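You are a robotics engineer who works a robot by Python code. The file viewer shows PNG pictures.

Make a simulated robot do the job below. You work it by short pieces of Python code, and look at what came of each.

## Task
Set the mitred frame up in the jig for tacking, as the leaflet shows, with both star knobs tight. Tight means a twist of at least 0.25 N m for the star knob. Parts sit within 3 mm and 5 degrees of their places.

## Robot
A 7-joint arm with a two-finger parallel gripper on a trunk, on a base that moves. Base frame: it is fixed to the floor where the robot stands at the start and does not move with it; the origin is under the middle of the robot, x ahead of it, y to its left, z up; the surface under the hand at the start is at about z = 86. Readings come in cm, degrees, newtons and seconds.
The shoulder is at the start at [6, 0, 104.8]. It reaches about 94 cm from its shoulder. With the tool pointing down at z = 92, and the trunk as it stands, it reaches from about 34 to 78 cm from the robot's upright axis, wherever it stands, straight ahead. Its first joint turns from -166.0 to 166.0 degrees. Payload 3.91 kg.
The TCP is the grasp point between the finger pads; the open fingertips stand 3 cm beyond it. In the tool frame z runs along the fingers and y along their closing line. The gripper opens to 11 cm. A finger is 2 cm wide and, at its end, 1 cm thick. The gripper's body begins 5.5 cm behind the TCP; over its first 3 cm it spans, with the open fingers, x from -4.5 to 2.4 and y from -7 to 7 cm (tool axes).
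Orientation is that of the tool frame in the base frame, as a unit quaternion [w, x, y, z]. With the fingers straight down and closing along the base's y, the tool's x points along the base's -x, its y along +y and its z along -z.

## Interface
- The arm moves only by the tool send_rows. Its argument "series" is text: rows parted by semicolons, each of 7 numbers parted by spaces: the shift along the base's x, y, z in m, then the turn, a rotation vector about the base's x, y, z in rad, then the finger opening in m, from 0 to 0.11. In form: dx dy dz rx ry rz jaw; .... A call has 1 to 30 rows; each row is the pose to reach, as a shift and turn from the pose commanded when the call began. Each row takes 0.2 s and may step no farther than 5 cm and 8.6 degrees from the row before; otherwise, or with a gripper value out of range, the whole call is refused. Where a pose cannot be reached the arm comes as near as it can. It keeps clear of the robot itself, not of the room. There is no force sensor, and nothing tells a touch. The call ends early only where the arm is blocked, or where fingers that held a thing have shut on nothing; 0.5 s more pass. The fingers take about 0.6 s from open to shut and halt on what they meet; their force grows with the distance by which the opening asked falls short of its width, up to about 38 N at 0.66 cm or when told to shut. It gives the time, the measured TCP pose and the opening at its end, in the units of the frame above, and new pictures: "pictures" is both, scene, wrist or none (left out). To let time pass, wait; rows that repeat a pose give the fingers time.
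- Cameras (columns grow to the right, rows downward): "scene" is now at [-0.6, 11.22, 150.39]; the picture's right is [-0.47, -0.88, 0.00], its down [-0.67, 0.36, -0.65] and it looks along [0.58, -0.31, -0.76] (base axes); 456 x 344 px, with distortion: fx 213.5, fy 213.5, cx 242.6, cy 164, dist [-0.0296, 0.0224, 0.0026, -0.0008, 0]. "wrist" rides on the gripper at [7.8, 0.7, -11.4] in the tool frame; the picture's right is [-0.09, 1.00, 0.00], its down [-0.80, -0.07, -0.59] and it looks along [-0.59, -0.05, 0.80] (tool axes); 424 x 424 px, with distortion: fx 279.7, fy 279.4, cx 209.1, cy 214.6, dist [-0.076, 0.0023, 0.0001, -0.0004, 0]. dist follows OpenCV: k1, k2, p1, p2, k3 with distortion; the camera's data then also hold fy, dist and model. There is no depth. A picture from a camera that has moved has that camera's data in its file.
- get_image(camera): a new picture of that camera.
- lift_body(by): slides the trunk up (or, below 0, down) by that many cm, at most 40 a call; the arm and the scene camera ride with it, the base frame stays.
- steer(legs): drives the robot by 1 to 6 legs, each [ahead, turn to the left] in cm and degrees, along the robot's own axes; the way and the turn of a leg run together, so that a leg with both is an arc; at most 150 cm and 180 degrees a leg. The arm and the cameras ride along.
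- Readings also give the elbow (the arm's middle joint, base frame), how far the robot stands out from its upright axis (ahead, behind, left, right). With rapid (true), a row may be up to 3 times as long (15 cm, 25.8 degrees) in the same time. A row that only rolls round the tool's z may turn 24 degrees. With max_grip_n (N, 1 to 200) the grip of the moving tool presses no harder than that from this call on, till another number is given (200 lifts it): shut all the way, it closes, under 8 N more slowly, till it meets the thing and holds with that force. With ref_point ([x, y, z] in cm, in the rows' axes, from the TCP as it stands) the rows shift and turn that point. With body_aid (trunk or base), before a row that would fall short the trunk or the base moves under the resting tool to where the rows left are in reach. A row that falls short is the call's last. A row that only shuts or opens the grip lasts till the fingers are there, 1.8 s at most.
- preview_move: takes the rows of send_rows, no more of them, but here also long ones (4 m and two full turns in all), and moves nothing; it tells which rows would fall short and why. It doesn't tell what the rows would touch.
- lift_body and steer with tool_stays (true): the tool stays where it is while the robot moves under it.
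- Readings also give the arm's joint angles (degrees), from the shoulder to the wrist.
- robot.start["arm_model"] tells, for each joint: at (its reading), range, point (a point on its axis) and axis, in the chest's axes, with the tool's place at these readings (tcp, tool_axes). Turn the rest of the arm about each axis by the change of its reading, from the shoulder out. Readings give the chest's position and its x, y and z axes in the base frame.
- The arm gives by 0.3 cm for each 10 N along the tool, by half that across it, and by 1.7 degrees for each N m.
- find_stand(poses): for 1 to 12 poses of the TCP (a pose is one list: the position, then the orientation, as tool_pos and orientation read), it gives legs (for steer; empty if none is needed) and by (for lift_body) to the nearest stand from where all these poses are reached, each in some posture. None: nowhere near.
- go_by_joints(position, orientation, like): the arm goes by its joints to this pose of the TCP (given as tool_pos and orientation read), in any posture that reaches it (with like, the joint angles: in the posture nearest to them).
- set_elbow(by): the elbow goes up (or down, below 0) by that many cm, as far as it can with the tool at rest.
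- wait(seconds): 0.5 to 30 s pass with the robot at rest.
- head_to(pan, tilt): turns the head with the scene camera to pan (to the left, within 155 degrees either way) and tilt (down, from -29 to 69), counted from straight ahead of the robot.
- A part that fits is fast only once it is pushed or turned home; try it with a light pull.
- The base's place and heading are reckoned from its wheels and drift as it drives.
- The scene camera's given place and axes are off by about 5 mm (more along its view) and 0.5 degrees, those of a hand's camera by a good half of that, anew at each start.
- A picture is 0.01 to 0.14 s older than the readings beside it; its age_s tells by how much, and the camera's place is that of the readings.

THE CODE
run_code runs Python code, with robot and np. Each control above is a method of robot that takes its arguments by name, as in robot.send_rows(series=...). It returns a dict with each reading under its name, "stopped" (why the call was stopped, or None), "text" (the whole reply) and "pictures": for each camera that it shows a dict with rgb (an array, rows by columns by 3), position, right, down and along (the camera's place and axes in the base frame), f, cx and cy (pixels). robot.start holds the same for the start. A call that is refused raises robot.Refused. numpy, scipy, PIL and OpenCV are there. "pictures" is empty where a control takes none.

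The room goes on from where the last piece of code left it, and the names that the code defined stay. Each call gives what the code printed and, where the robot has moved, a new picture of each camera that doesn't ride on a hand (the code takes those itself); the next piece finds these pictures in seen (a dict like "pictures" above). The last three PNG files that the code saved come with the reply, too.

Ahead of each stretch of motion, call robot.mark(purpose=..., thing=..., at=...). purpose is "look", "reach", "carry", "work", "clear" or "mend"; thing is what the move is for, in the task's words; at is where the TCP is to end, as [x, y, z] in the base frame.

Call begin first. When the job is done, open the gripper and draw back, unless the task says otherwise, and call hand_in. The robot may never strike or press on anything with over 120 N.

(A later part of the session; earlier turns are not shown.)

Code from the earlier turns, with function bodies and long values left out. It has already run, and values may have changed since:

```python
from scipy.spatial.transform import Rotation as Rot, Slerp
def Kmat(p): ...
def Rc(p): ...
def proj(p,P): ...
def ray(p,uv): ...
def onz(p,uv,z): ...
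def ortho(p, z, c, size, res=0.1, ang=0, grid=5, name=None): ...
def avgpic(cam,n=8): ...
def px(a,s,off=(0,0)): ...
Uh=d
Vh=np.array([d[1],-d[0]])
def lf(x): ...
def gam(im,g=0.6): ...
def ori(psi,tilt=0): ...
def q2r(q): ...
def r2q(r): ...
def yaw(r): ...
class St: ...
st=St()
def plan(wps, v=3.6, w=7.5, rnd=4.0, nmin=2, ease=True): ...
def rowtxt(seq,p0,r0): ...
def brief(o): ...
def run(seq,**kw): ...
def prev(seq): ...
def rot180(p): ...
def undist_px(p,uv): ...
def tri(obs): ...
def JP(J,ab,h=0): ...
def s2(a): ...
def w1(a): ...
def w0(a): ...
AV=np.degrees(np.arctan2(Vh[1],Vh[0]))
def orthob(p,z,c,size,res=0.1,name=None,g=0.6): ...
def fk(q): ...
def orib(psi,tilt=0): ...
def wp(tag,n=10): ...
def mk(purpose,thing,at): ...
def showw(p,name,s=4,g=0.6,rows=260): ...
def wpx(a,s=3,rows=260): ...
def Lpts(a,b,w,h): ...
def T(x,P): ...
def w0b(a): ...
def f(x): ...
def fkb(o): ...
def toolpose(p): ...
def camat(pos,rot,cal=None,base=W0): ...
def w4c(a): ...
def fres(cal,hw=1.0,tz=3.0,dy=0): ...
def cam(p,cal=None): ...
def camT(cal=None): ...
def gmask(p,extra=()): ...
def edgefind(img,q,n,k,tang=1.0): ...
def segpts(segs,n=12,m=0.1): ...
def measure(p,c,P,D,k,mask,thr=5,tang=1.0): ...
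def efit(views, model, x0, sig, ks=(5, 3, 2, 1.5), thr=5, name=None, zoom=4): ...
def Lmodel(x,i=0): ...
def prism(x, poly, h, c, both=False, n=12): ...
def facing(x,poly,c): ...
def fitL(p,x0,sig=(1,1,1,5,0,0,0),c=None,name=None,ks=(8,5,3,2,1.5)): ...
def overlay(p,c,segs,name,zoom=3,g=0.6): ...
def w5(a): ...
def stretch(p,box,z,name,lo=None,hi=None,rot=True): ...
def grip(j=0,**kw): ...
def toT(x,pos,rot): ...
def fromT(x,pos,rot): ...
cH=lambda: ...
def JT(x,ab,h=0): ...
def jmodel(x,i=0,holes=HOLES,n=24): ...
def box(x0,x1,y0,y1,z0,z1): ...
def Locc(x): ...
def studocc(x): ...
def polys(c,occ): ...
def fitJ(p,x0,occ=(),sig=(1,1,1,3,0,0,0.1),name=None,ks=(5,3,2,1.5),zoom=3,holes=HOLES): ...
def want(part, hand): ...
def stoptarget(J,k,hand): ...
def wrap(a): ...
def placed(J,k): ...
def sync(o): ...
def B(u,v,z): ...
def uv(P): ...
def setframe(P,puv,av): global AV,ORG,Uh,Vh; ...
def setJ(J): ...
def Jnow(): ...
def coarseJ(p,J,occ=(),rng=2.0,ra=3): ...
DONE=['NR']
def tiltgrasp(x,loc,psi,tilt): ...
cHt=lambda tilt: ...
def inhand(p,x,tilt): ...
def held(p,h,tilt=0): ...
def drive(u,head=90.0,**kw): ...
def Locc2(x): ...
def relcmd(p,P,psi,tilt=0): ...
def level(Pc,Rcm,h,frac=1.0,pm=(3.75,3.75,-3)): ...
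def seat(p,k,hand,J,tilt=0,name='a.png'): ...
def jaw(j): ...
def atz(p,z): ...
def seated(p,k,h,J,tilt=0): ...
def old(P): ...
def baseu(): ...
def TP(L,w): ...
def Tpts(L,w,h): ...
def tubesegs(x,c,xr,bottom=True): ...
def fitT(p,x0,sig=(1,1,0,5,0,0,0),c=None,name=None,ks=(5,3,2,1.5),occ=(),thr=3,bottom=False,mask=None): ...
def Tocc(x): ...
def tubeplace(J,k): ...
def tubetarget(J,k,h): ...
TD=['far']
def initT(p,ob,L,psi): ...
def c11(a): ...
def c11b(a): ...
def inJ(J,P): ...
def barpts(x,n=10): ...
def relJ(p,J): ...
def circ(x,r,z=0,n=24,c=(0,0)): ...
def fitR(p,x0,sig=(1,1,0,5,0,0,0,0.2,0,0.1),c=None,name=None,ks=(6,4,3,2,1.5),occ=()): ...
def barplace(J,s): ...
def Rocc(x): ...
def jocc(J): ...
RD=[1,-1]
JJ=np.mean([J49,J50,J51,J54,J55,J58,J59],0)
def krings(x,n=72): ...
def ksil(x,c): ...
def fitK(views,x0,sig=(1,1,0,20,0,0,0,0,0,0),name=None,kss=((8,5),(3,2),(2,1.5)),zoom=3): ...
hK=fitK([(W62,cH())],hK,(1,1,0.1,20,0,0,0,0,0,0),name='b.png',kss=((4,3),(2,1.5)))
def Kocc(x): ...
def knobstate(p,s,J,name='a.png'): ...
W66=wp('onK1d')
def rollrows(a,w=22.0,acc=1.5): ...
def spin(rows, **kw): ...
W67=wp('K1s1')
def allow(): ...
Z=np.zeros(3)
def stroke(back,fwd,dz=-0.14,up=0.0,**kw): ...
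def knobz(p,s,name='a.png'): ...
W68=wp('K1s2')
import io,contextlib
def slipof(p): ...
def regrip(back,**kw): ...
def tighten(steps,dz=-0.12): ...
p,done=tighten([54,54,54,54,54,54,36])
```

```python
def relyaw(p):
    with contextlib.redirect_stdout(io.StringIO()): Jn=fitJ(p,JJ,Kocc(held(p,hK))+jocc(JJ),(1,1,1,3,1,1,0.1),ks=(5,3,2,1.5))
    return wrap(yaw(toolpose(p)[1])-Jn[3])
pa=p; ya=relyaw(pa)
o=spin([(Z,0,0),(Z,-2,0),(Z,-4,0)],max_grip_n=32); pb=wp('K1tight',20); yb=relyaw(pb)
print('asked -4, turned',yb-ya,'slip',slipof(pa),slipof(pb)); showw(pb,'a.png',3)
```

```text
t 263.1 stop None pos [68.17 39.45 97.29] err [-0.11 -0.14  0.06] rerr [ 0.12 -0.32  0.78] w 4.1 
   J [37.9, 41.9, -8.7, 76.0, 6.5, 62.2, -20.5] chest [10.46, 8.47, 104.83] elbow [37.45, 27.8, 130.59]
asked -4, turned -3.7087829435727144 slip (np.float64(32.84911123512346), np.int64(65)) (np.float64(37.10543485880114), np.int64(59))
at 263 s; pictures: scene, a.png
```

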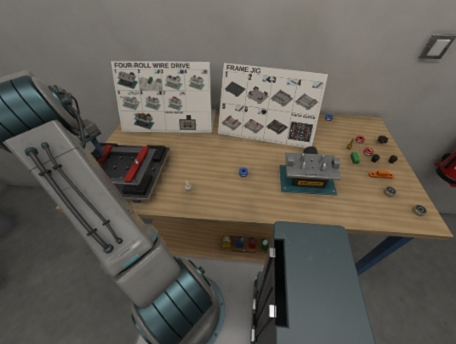

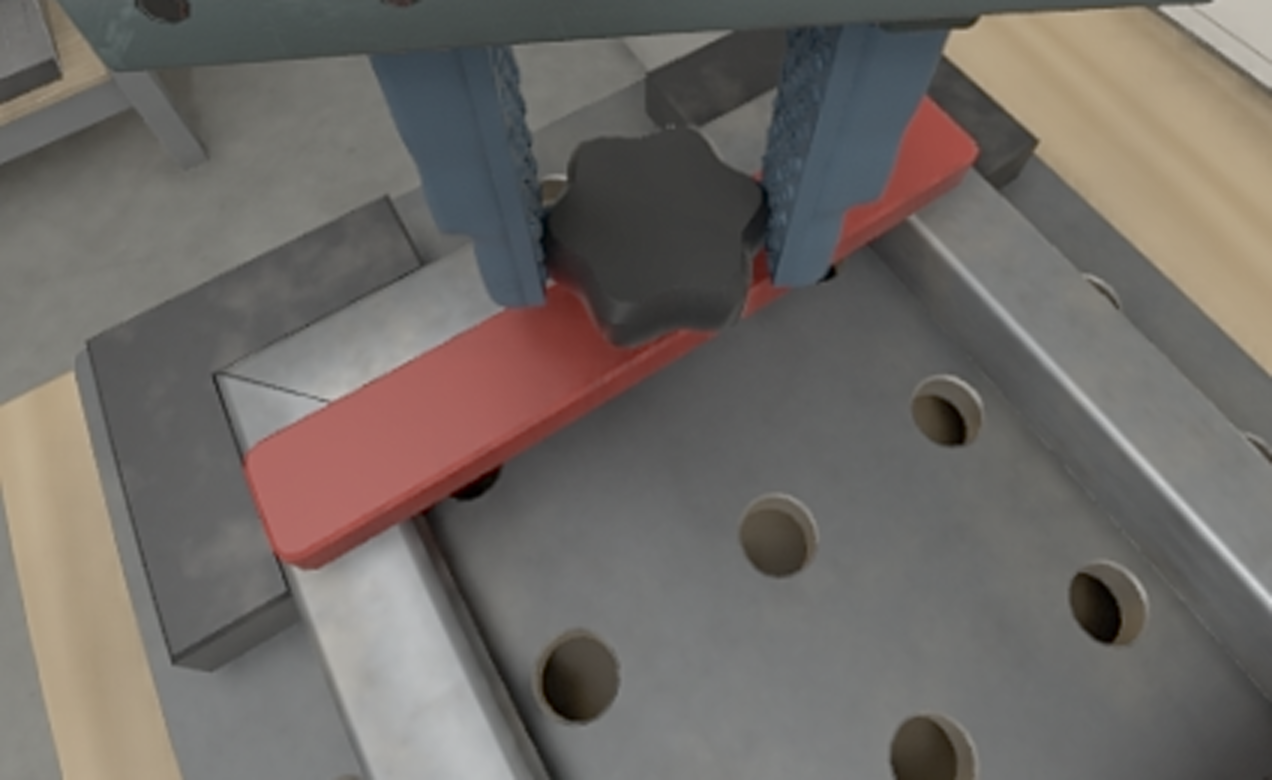

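```python
o=spin([(Z,-1,0),(Z,-5,0),(Z,-10,0),(Z,-14,0)],max_grip_n=200); pc=wp('K1tight2',20); yc=relyaw(pc)
print('asked -14, turned',yc-yb,'slip',slipof(pc))
mk('clear','star knob',st.p+[0,0,5])
o=spin([(Z,0,6.0)]); pd=wp('K1open',20); yd=relyaw(pd); print('spring-back',yd-yc,'N m',(yc-yd)/1.7,'slip',slipof(pd)); showw(pd,'a.png',3)
```

```text
t 264.2 stop None pos [68.2  39.46 97.29] err [-0.08 -0.13  0.06] rerr [-0.01 -0.47  1.  ] w 3.99 
   J [36.1, 42.2, -11.8, 75.9, 8.7, 62.5, -8.4] chest [10.47, 8.48, 104.83] elbow [37.09, 28.18, 130.45]
asked -14, turned -13.690577802665644 slip (np.float64(45.387127517768704), np.int64(56))
t 264.7 stop None pos [68.11 39.4  97.36] err [-0.17 -0.19  0.13] rerr [ 0.1  -0.45  0.06] w 6.02 
   J [35.9, 42.1, -12.0, 76.1, 8.9, 62.4, -7.5] chest [10.45, 8.48, 104.83] elbow [36.93, 28.36, 130.4]
spring-back -0.8334948639173945 N m 0.49029109642199675 slip (np.float64(44.8184791598459), np.int64(77))
at 265 s; pictures: scene, a.png
```

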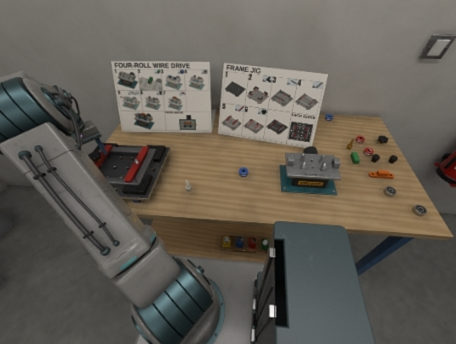

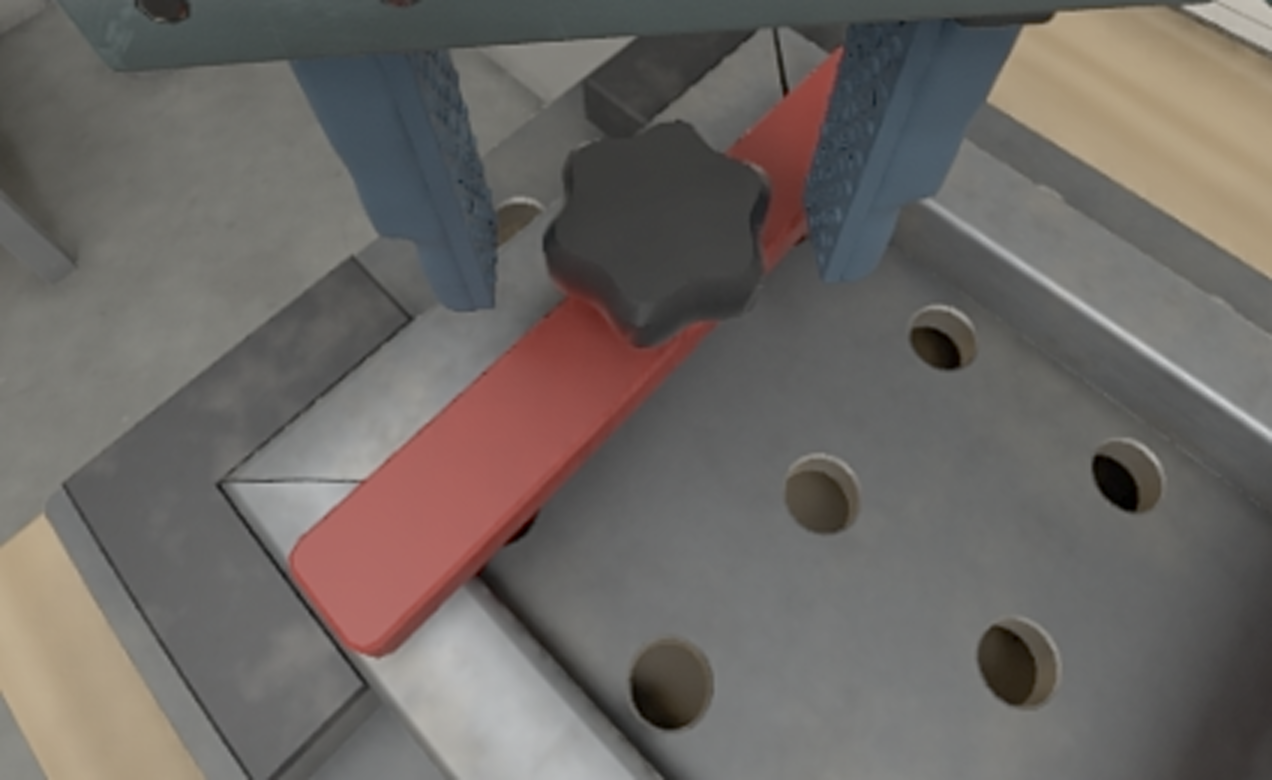

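```python
KD=[1]
def jocc(J): return [o for k in DONE for o in Locc(placed(J,k))]+[o for k in TD for o in Tocc(tubeplace(J,k))]+[o for s in RD for o in Rocc(barplace(J,s))]+[o for s in KD for o in Kocc(np.r_[JT(J,[7.5*s,0],6.6),0,0,0])]
D=baseu()+46
mk('reach','star knob',B(-50.4,75,90.3))
seq=plan([(atz(st.p,102.5),None,6),(B(-50.4+D,69.5,103),orib(29.5),5.6)],rnd=2.5); prev(seq); run(seq)
if not st.last['stopped']:
    drive(-46.8,90.6); W70=wp('rightK2'); showw(W70,'a.png',3)
```

```text
every row is in reach
t 269.1 stop None pos [ 66.75 -18.99 102.87] err [-0.08 -0.25 -0.13] rerr [-0.24  0.21  0.23] w 5.69 
   J [88.0, 44.3, -21.5, 64.2, 15.2, 74.1, -48.0] chest [10.45, 8.47, 104.83] elbow [39.57, 2.88, 129.95]
base uv [-44.9    6.82] heading 89.7 tool uv [-49.49  69.3 ] 30.1 [25.9, 25.5, 25.8, 67.2]
t 272.6 stop None pos [ 45.43 -71.93 103.  ] err [0.01 0.04 0.  ] rerr [-0.47  0.08  0.06] w 5.69 
   J [87.9, 44.2, -21.5, 64.3, 15.1, 73.9, -48.0] chest [-10.97, -45.04, 104.78] elbow [18.28, -50.24, 129.75]
at 273 s; pictures: scene, a.png
```

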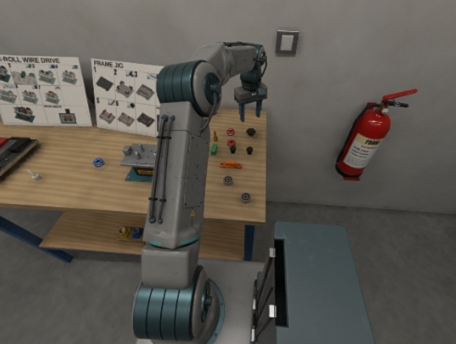

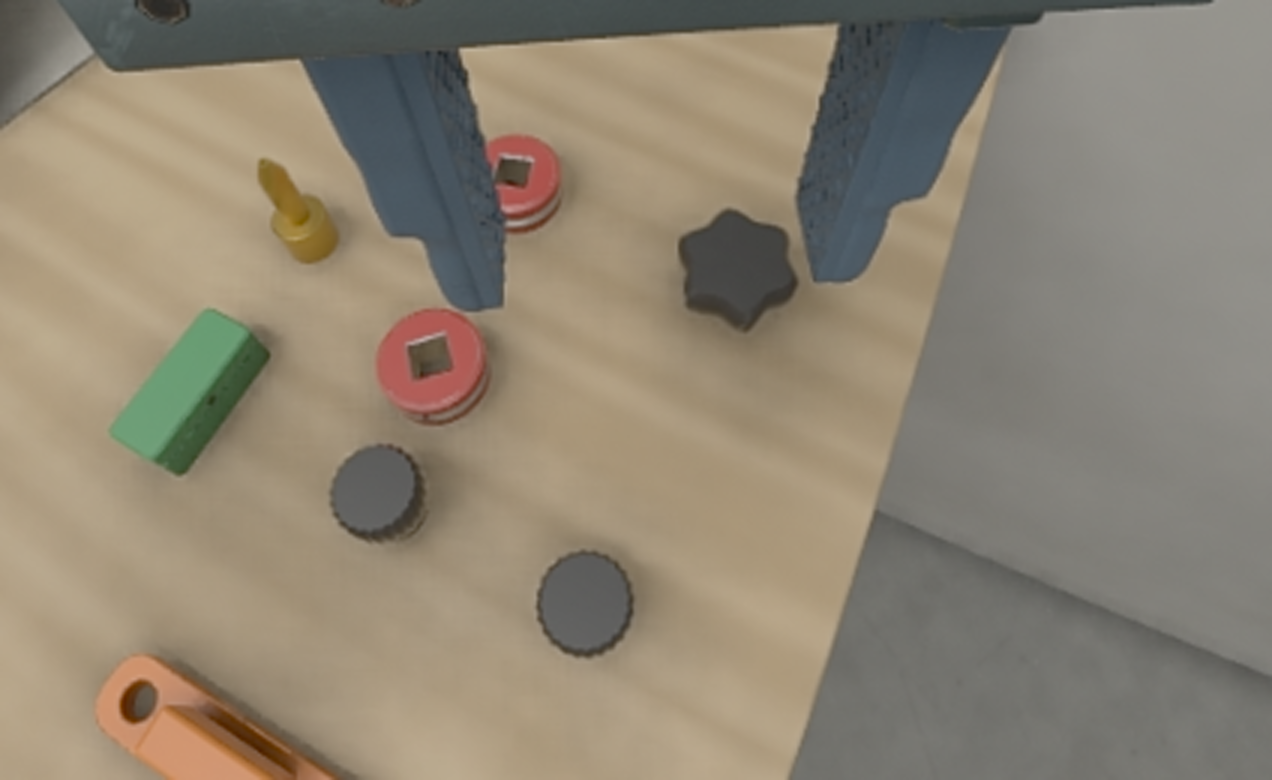

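```python
c=cam(W70); X=onz(c,wpx([(738,260)]),88.88)[0]
K2=fitK([(W70,c)],np.r_[X,AV+29.5,0,0,hK[6:]],name='b.png',kss=((4,3),(2,1.5))); print(uv(K2[:3]))
G,Rg=relcmd(W70,atz(K2,90.3),K2[3]); G[2]=90.32
assert np.linalg.norm(uv(G)-[-50.5,75])<2.5
mk('reach','star knob',G)
seq=plan([(G+[0,0,4.5],Rg,6.0),(G,Rg,6.0)],v=2.4,rnd=3); prev(seq); run(seq); W71=wp('atK2')
K2b=fitK([(W71,cam(W71))],K2,name='a.png'); h=inhand(W71,K2b,0); print(h,toolpose(W71)[0])
```

```text
fit [ 51.42 -74.74  88.88   8.83   0.     0.     1.99   0.19   1.7    0.42] n 83 mad 0.18
fit [ 51.42 -74.74  88.88   8.8    0.     0.     1.99   0.19   1.7    0.42] n 84 mad 0.18
[-49.84  75.89]
to go [  5.92  -2.76 -12.69] 0.38
every row is in reach
t 274.8 stop None pos [ 51.38 -74.61  90.14] err [ 0.04  0.12 -0.18] rerr [-0.34 -0.03  0.13] w 5.99 
   J [91.4, 63.3, -18.8, 47.8, 17.5, 70.8, -46.6] chest [-10.96, -45.03, 104.78] elbow [23.73, -54.47, 118.7]
fit [ 51.37 -74.58  88.88   8.65   0.     0.     1.99   0.19   1.7    0.42] n 78 mad 0.54
fit [ 51.38 -74.58  88.88   8.89   0.     0.     1.99   0.19   1.7    0.42] n 81 mad 0.56
fit [ 51.38 -74.58  88.88   8.64   0.     0.     1.99   0.19   1.7    0.42] n 76 mad 0.54
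[ 0.01  0.03 -1.26 -0.3  -0.02  0.3   1.99  0.19  1.7   0.42] [ 51.37 -74.6   90.14]
at 275 s; pictures: scene, b.png, a.png
```

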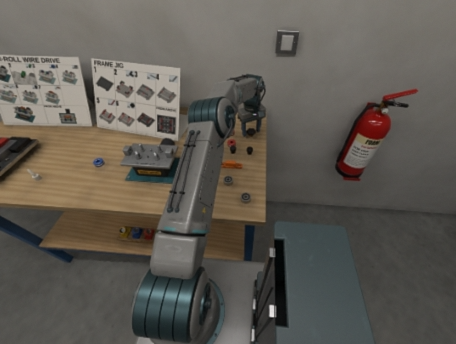

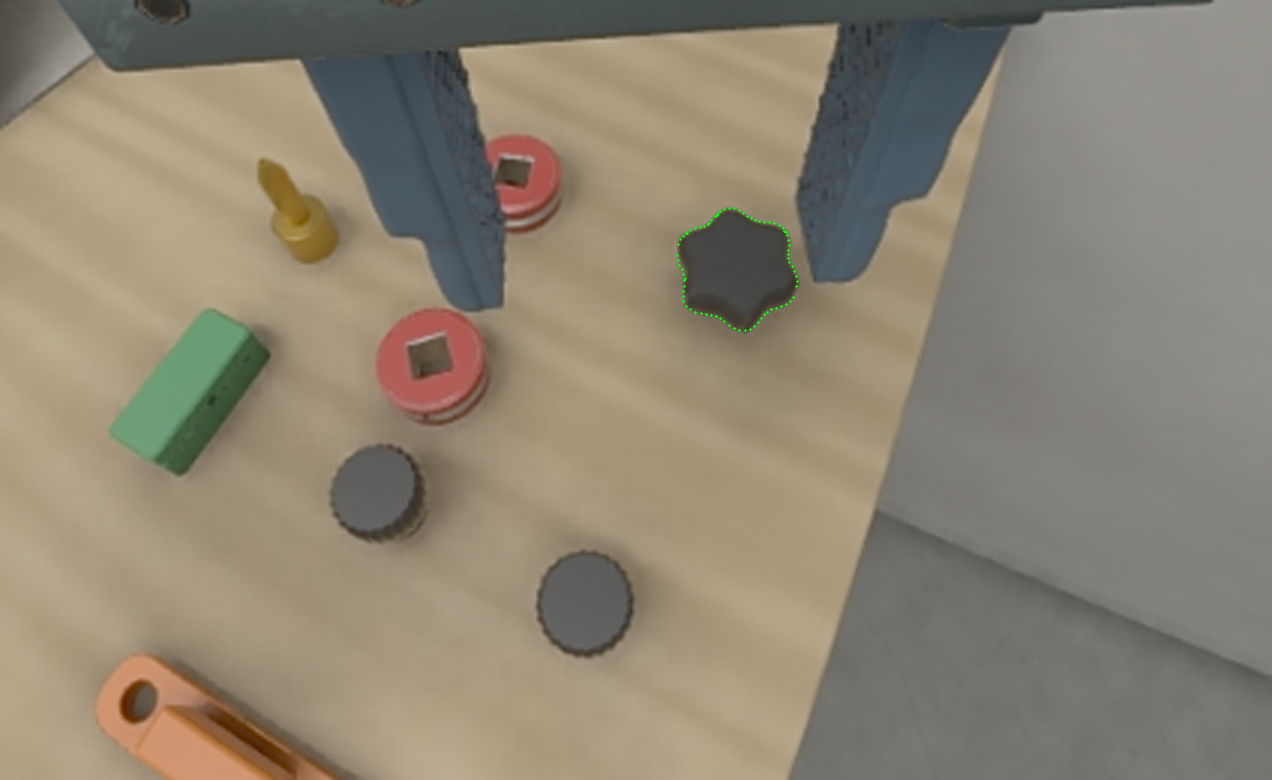

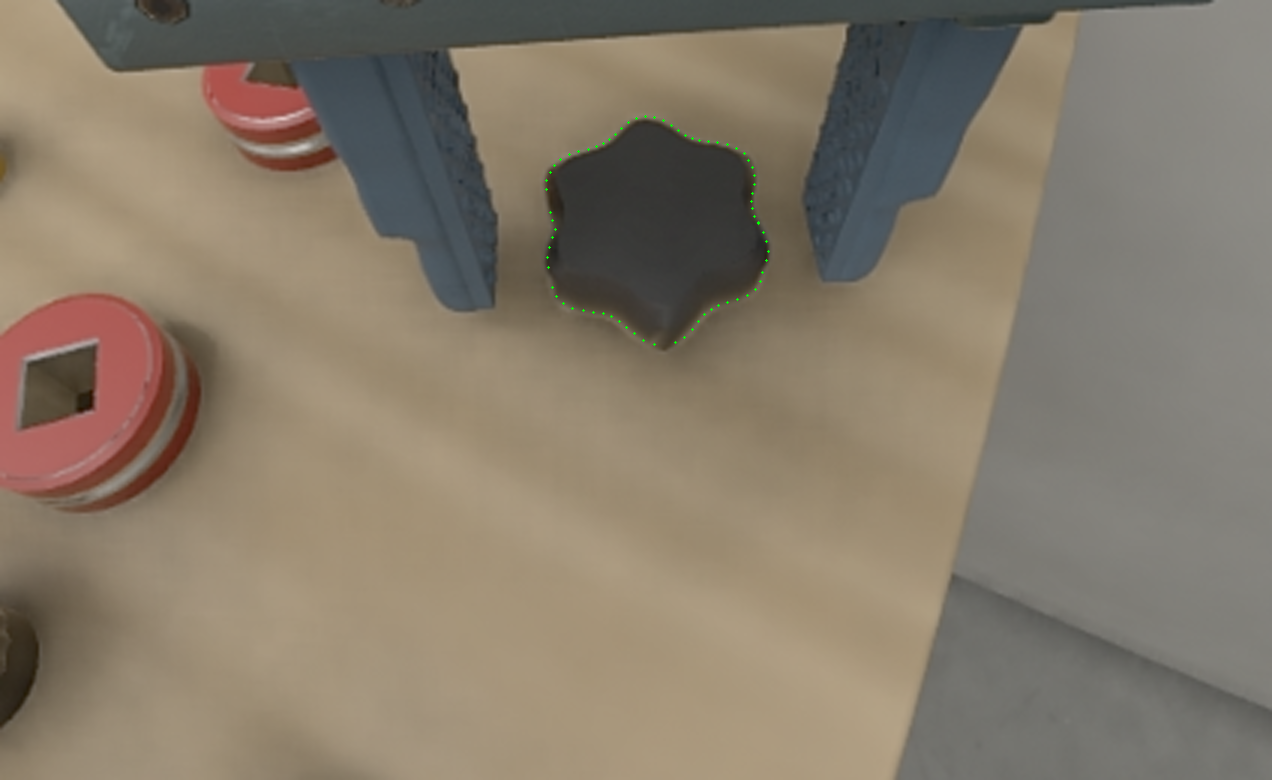

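```python
def rowtxt(seq,p0,r0):
    out=[]; last=np.zeros(3)
    for p,r,j in seq:
        v=(r*r0.inv()).as_rotvec(); n=np.linalg.norm(v)
        if n>1e-6:
            v2=v*(1-2*np.pi/n)
            if np.linalg.norm(v2-last)<np.linalg.norm(v-last): v=v2
        last=v; out.append(' '.join(f'{x:.5f}' for x in np.r_[(p-p0)/100,v,min(max(j,0),11)/100]))
    return '; '.join(out)
def run(seq,**kw):
    for i in range(0,len(seq),30):
        ch=seq[i:i+30]; o=robot.send_rows(series=rowtxt(ch,st.p,st.r),**kw); st.last=o
        st.p,st.r,st.j=np.array(ch[-1][0]),ch[-1][1],ch[-1][2]
        if o['stopped']: brief(o); print(o['text']); return o
    brief(o); return o
o=grip(0); assert 3.7<o['width']<4.4
KB=4.17; hK[:4]=[0.02,0.03,-1.28,60]
mk('carry','star knob',B(47.4,49.2,98))
D=0-baseu()
seq=plan([(atz(st.p,95),orib(36),0),(B(-33,62,104.2),orib(95)),(B(47.4-D,49.2,103.5),orib(215))],w=8.0,rnd=3); print(len(seq)); prev(seq); run(seq)
if not st.last['stopped']:
    drive(0,89.7); W72=wp('atjigK2'); occ=Kocc(held(W72,hK))
    Jc=coarseJ(W72,Jnow(),occ+jocc(Jnow()),2.0,2); J72=fitJ(W72,Jc,occ+jocc(Jc),ks=(3,2,1.5),name='a.png'); allow()
    print(fitK([(W72,cH())],hK,(1,1,0,20,0,0,0,0,0,0),kss=((4,3),(2,1.5))))
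```

```text
t 275.8 stop None pos [ 51.54 -74.76  90.32] err [ 0.2  -0.03  0.  ] rerr [-0.34 -0.03  0.13] w 4.09 
   J [91.5, 63.4, -18.8, 47.5, 17.5, 71.0, -46.5] chest [-10.96, -45.03, 104.78] elbow [23.73, -54.47, 118.7]
26
every row is in reach
t 281.5 stop None pos [ 45.88 -16.24 103.43] err [-0.1  -0.01 -0.07] rerr [ 0.58 -0.05  0.04] w 4.09 
   J [59.5, 37.6, 23.0, 75.9, -14.3, 69.2, -160.7] chest [-10.97, -45.02, 104.78] elbow [16.88, -34.23, 132.8]
base uv [0.12 7.03] heading 90.2 tool uv [47.89 48.84] -144.7 [53.7, 25.5, 25.8, 51.6]
t 284.4 stop None pos [ 62.39  26.09 103.4 ] err [-0.04  0.02 -0.01] rerr [ 0.47 -0.06 -0.03] w 4.09 
   J [59.5, 37.5, 23.0, 75.9, -14.3, 69.2, -160.7] chest [5.9, -3.11, 104.74] elbow [33.0, 8.16, 132.86]
coarse 3090 0.5 1.5 0.0
fit [ 65.94  33.8   89.36 -21.36   0.     0.     0.81] n 141 mad 0.2
[]
fit [-0.14  0.04 -1.28 59.9  -0.11 -0.2   1.99  0.19  1.7   0.42] n 57 mad 0.18
fit [-0.14  0.03 -1.28 59.69 -0.11 -0.2   1.99  0.19  1.7   0.42] n 55 mad 0.17
[-0.14  0.03 -1.28 59.69 -0.11 -0.2   1.99  0.19  1.7   0.42]
at 284 s; pictures: scene, a.png
```

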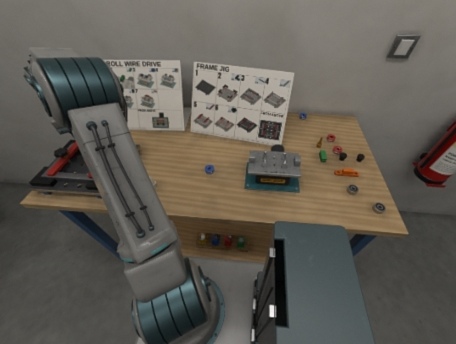

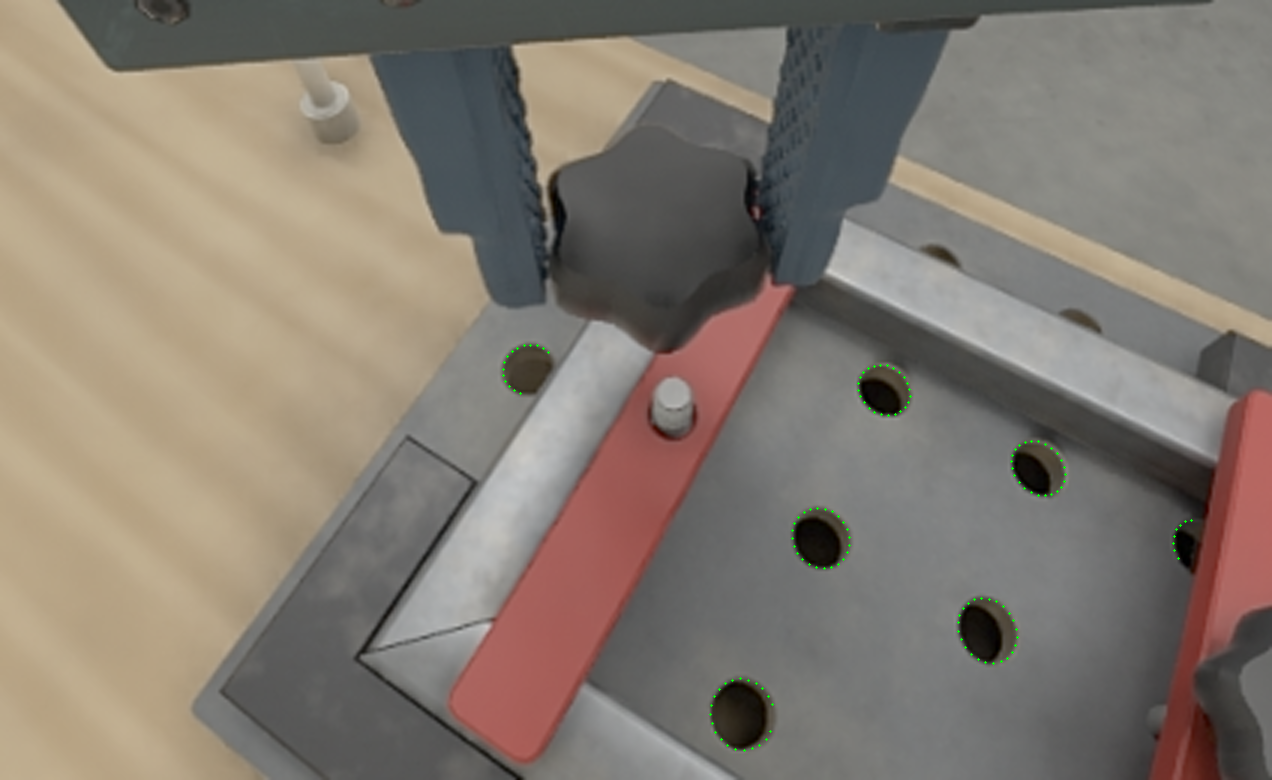

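```python
JJ=J72.copy(); setJ(JJ); U3=np.r_[Uh,0]; V3=np.r_[Vh,0]
KB=4.33; hK[:4]=[-0.04,0.03,-1.4,60]
def studtarget(p,J,s): return relcmd(p,JT(J,[7.5*s,0],5.15+KB)-Rot.from_euler('z',yaw(st.r),degrees=True).apply([hK[0],hK[1],0]),yaw(st.r))[0]
Pc=studtarget(W72,J72,-1); Rk=ori(yaw(st.r)); st.r=Rot.from_euler('x',0.35,degrees=True)*st.r
mk('carry','star knob',Pc)
run(plan([(Pc+[0,0,1.8],Rk,0),(Pc+[0,0,0.45],Rk,0)],v=1.4)); W73=wp('overK2')
J73,q=knobstate(W73,-1,JJ); Pc2=studtarget(W73,J73,-1); allow()
```

```text
drift [0.08 0.73] 0.37 base uv [-1.19  6.74] heading 90.0
to go [ 0.66  0.72 -4.61] 0.01
t 286.7 stop None pos [63.18 26.67 99.34] err [ 0.09 -0.12  0.09] rerr [ 0.23  0.03 -0.03] w 4.09 
   J [58.3, 41.2, 22.1, 76.2, -15.6, 65.5, -159.6] chest [5.89, -3.14, 104.74] elbow [34.87, 8.86, 131.15]
fit [ 65.98  33.68  89.28 -21.31   0.     0.     0.82] n 145 mad 0.22
tool off stud (b,a) [-0.02  0.07] gap to bar 2.12 yaw vs jig - cmd -0.1 z-cmd 0.1
to go [-0.05 -0.06 -0.59] 0.05
["joints allow a turn about the tool's z of: [360.0, -30.0]"]
at 287 s; pictures: scene, a.png
```

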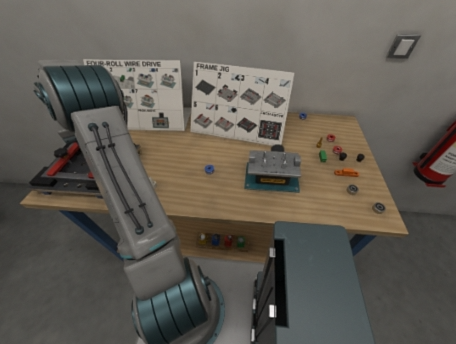

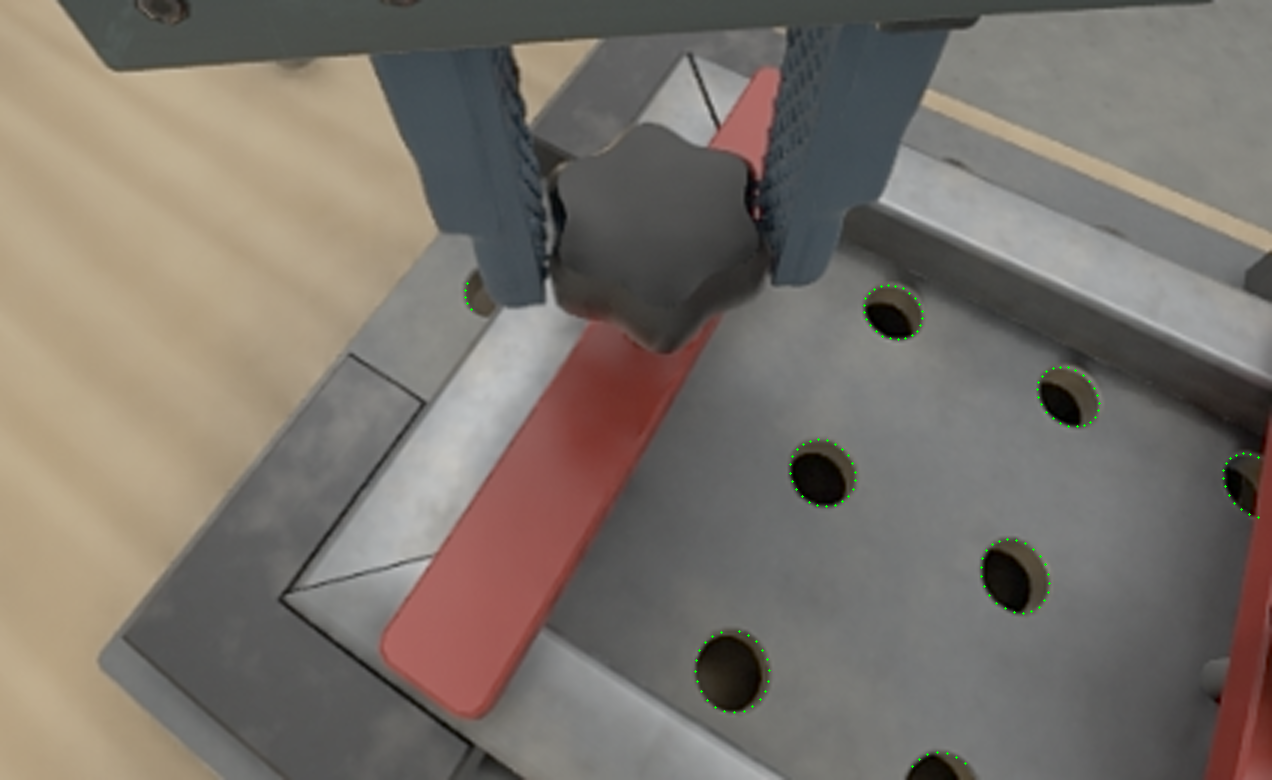

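```python
Pc=Pc2.copy(); JJ=np.mean([J72,J73],0)
mk('work','star knob',Pc-[0,0,1.5])
run([(Pc+[0,0,z],Rk,0) for z in (0.35,0.1,-0.15,-0.45,-0.8,-1.12)]); W74=wp('onK2')
J74,q=knobstate(W74,-1,JJ,'b.png')
if abs(q[2]-KB-3.62-0.71)<0.2 and np.linalg.norm(q[:2]-[0,-7.5])<0.15:
    o=spin([(Z,a,0) for a in rollrows(-350)]); W75=wp('K2s1'); knobz(W75,-1); allow()
```

```text
t 288.1 stop None pos [63.14 26.69 98.01] err [ 0.1  -0.04  0.47] rerr [ 0.1   0.13 -0.03] w 4.09 
   J [58.2, 42.0, 21.8, 77.3, -16.0, 63.7, -159.3] chest [5.85, -3.19, 104.9] elbow [35.12, 8.98, 130.89]
fit [ 65.92  33.77  89.38 -21.3    0.     0.     0.82] n 129 mad 0.25
tool off stud (b,a) [-0.06 -0.08] gap to bar 0.67 yaw vs jig - cmd -0.04 z-cmd 0.46
t 292.1 stop None pos [62.97 26.63 97.87] err [-0.07 -0.1   0.33] rerr [-0.11 -0.02 -0.16] w 4.09 
   J [14.8, 52.0, -54.7, 77.4, 42.5, 72.0, 153.7] chest [5.71, -3.24, 104.69] elbow [29.04, 25.89, 126.38]
fit [ 65.93  33.68  89.33 -21.61   0.     0.     0.81] n 116 mad 0.11
knob top 7.23 slip -0.3 tool [-0.06 -0.07  8.48] yaw lag 0.07 z-cmd 0.28
["joints allow a turn about the tool's z of: [30.0, -360.0]"]
at 292 s; pictures: scene, b.png, a.png
```

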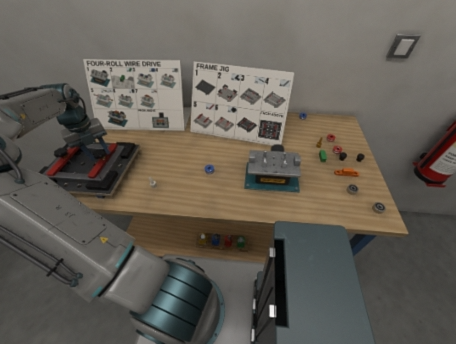

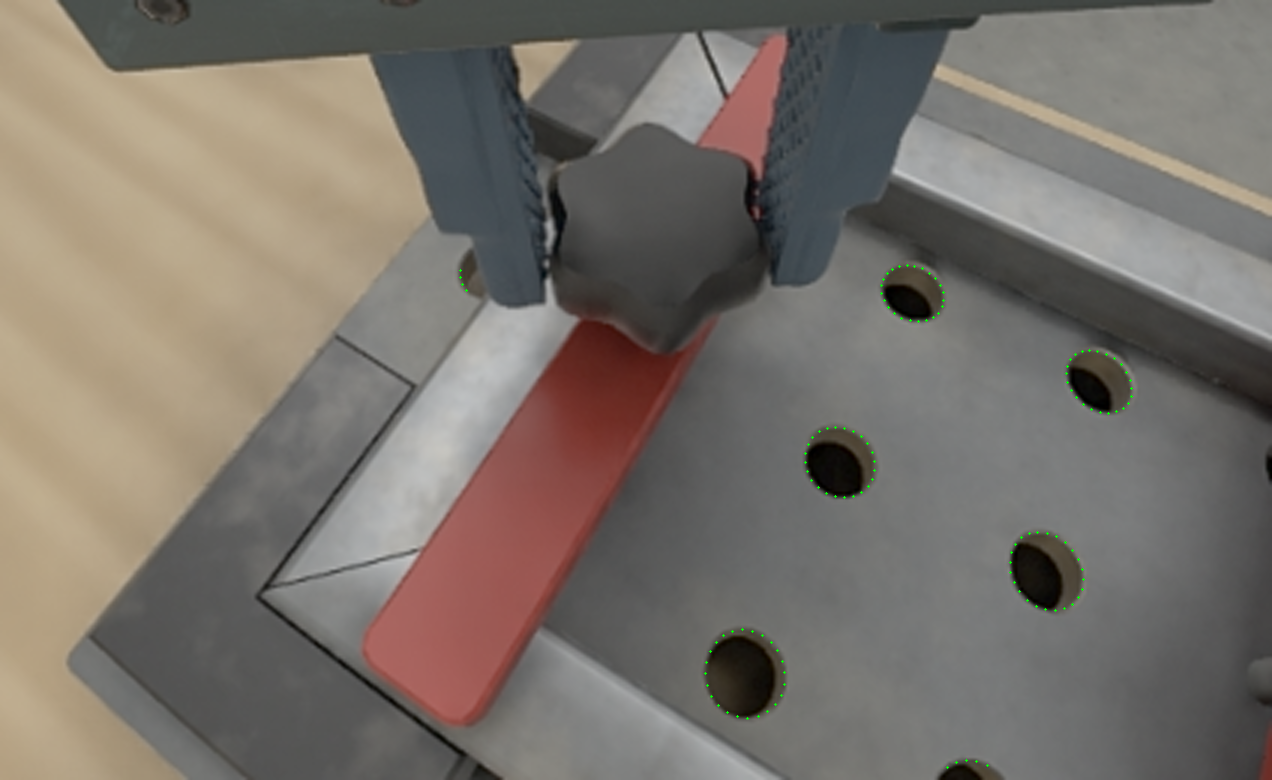

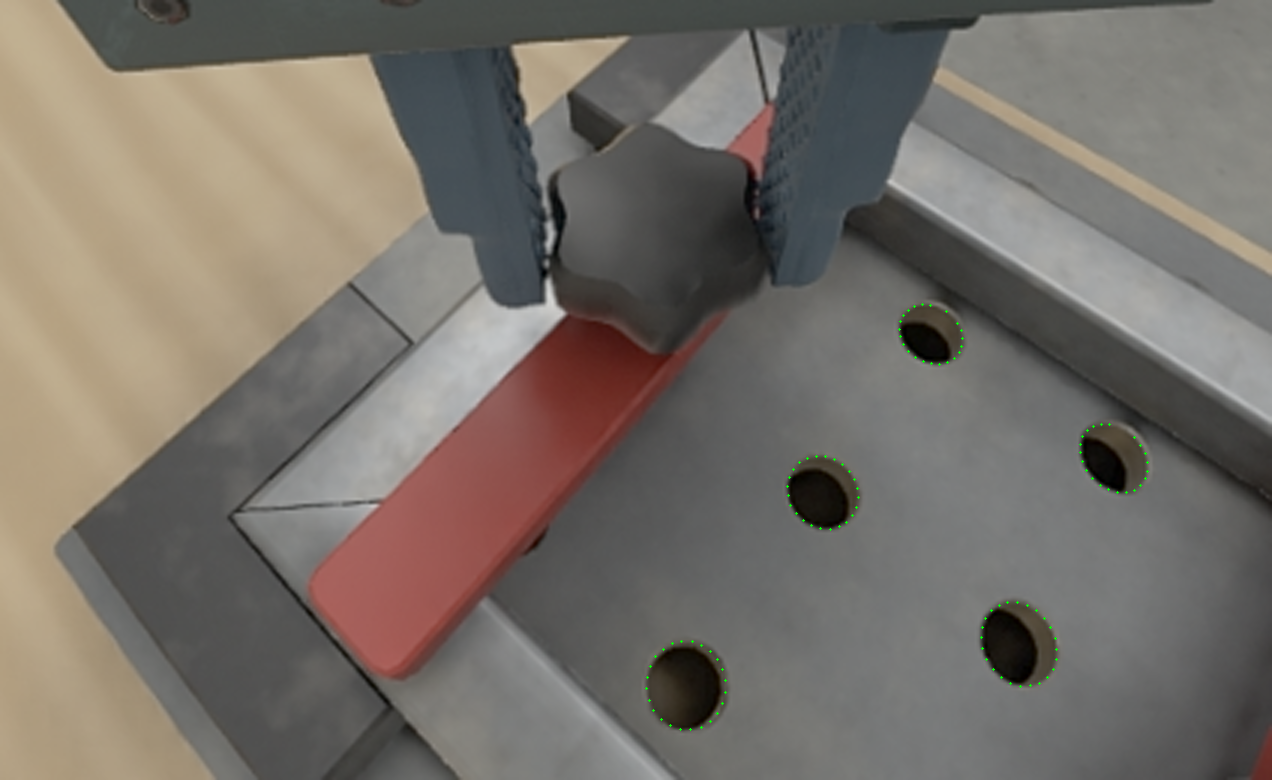

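```python
for i in range(3):
    o=stroke(360,360,dz=-0.15,up=0.2 if i==0 else 0.0); p=wp('K2s%d'%(2+i)); x=knobz(p,-1,'a.png')
    slip=(x[3]-yaw(toolpose(p)[1])+30)%60-30
    if o['stopped'] or abs(slip)>2 or abs(wrap(yaw(toolpose(p)[1])-yaw(st.r)))>0.7: break
allow()
```

```text
t 297.5 stop None pos [62.96 26.62 97.92] err [-0.08 -0.11  0.18] rerr [-0.02  0.11 -0.05] w 4.09 
   J [59.5, 42.5, 24.2, 77.5, -17.9, 63.9, -168.0] chest [5.87, -3.17, 104.91] elbow [36.01, 8.68, 130.55]
t 301.7 stop None pos [63.01 26.59 97.61] err [-0.03 -0.14  0.02] rerr [-0.14  0.09 -0.16] w 4.09 
   J [14.8, 51.9, -54.6, 77.6, 42.5, 71.8, 153.5] chest [5.7, -3.18, 104.76] elbow [29.14, 25.9, 126.44]
fit [ 65.91  33.67  89.31 -21.4    0.     0.     0.81] n 115 mad 0.12
knob top 7.07 slip -0.6 tool [-0.09 -0.09  8.37] yaw lag -0.07 z-cmd 0.09
t 307.0 stop None pos [63.04 26.67 97.65] err [ 0.   -0.06  0.06] rerr [-0.02  0.11  0.06] w 4.09 
   J [59.8, 42.7, 24.7, 77.4, -18.5, 63.8, -167.7] chest [5.69, -3.21, 104.71] elbow [35.67, 8.37, 130.3]
t 311.2 stop None pos [63.2  26.76 97.56] err [0.16 0.03 0.12] rerr [ 0.02 -0.11 -0.52] w 4.09 
   J [14.7, 51.9, -54.4, 77.8, 42.5, 71.3, 153.8] chest [5.73, -3.19, 104.74] elbow [28.73, 25.9, 126.33]
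fit [ 65.91  33.74  89.33 -21.59   0.     0.     0.81] n 118 mad 0.17
knob top 6.94 slip -0.8 tool [-0.01 -0.02  8.2 ] yaw lag -0.21 z-cmd 0.09
t 316.5 stop None pos [63.16 26.73 97.55] err [ 0.12 -0.    0.11] rerr [ 0.14 -0.09 -0.05] w 4.09 
   J [60.1, 42.6, 25.0, 77.9, -18.6, 63.3, -167.6] chest [5.7, -3.19, 104.73] elbow [35.8, 8.3, 130.48]
t 320.7 stop None pos [63.08 26.73 97.25] err [ 0.04 -0.   -0.04] rerr [ 0.11  0.02 -0.16] w 4.09 
   J [14.5, 52.2, -54.9, 77.9, 43.1, 71.5, 153.1] chest [5.8, -3.09, 104.7] elbow [28.98, 26.19, 126.18]
fit [ 65.89  33.81  89.31 -21.44   0.     0.     0.81] n 118 mad 0.15
knob top 6.76 slip -1.4 tool [-0.04 -0.05  8.04] yaw lag 0.02 z-cmd 0.07
["joints allow a turn about the tool's z of: [30.0, -360.0]"]
at 321 s; pictures: scene, a.png
```

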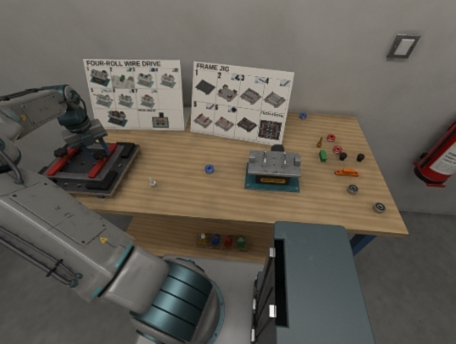

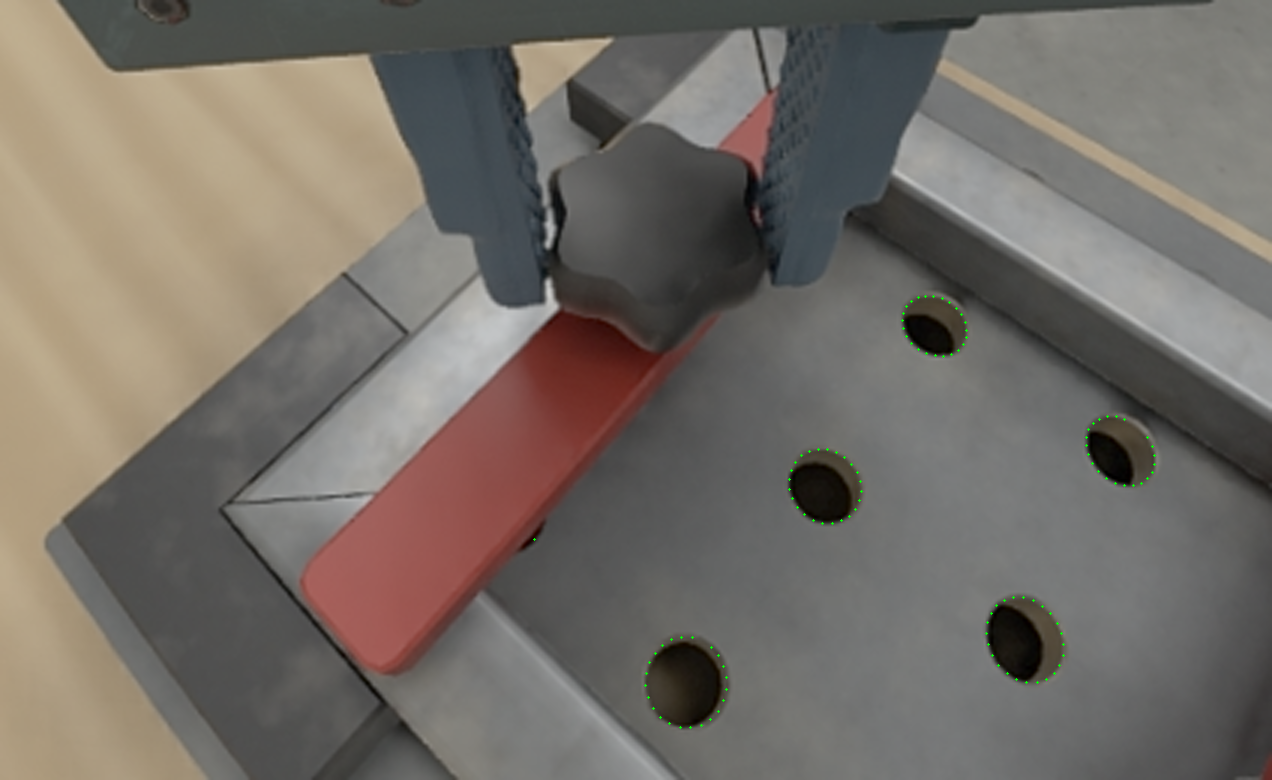

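```python
regrip(120); p,done=tighten([56,40,40],dz=-0.05); showw(p,'a.png',3); knobz(p,-1,None); print(done)
```

```text
t 323.9 stop None pos [62.98 26.79 97.41] err [-0.06  0.06  0.12] rerr [ 0.22 -0.07  0.16] w 4.09 
   J [26.7, 43.9, -30.4, 77.8, 23.1, 64.4, 44.9] chest [5.72, -3.12, 104.77] elbow [30.67, 20.26, 129.97]
t 325.4 stop None pos [63.17 26.69 97.33] err [ 0.13 -0.04  0.09] rerr [ 0.24 -0.09 -0.02] w 4.03 
   J [20.6, 47.3, -42.0, 77.8, 32.5, 67.1, 95.2] chest [5.72, -3.13, 104.76] elbow [29.71, 23.16, 128.36]
  step 0 slip 11.6 64 lag -0.03
fit [ 65.84  33.75  89.3  -21.44   0.     0.     0.82] n 136 mad 0.17
knob top 6.65 slip 11.6 tool [ 0.02 -0.04  8.01] yaw lag 0.07 z-cmd 0.08
True
at 325 s; pictures: scene, a.png
```

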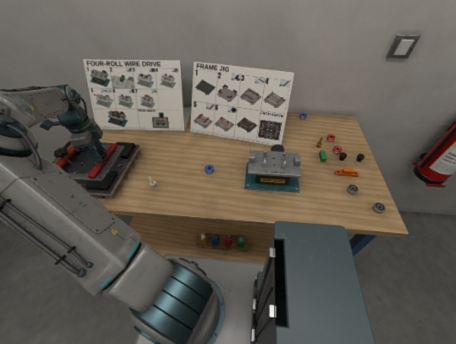

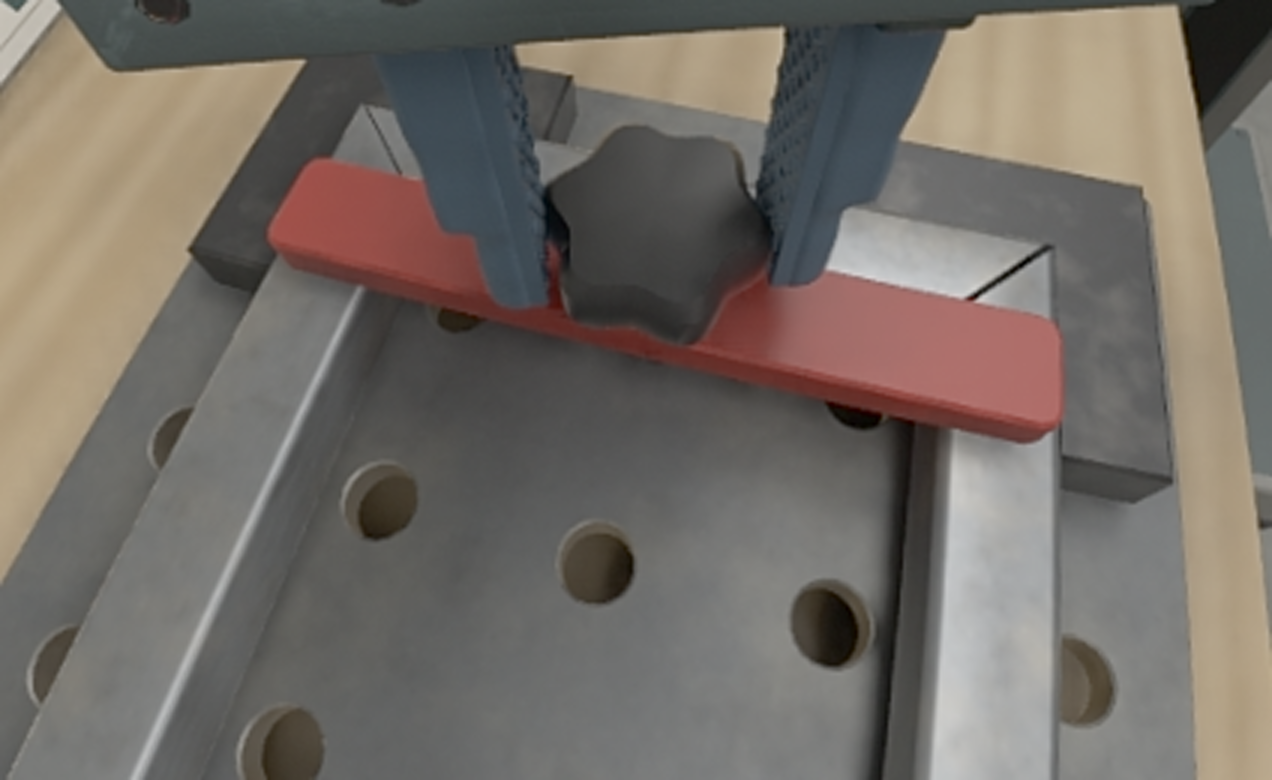

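```python
pa=p; ya=relyaw(pa)
o=spin([(Z,-1,0),(Z,-5,0),(Z,-10,0),(Z,-14,0)]); pb=wp('K2tight',20); yb=relyaw(pb)
print('asked -14, turned',wrap(yb-ya),'slip',slipof(pa),slipof(pb)); knobz(pb,-1)
```

```text
t 326.6 stop None pos [63.15 26.88 97.24] err [0.11 0.15 0.  ] rerr [ 0.3  -0.21  1.55] w 4.02 
   J [19.2, 48.0, -44.6, 77.9, 34.5, 67.5, 106.6] chest [5.75, -3.12, 104.77] elbow [29.37, 23.78, 128.37]
asked -14, turned -12.543117483621614 slip (np.float64(11.63007231814143), np.int64(64)) (np.float64(14.737342087939652), np.int64(65))
fit [ 65.88  33.78  89.34 -21.48   0.     0.     0.82] n 119 mad 0.2
knob top 6.68 slip 14.8 tool [-0.02  0.02  8.  ] yaw lag 1.58 z-cmd 0.1
at 327 s; pictures: scene, a.png
```

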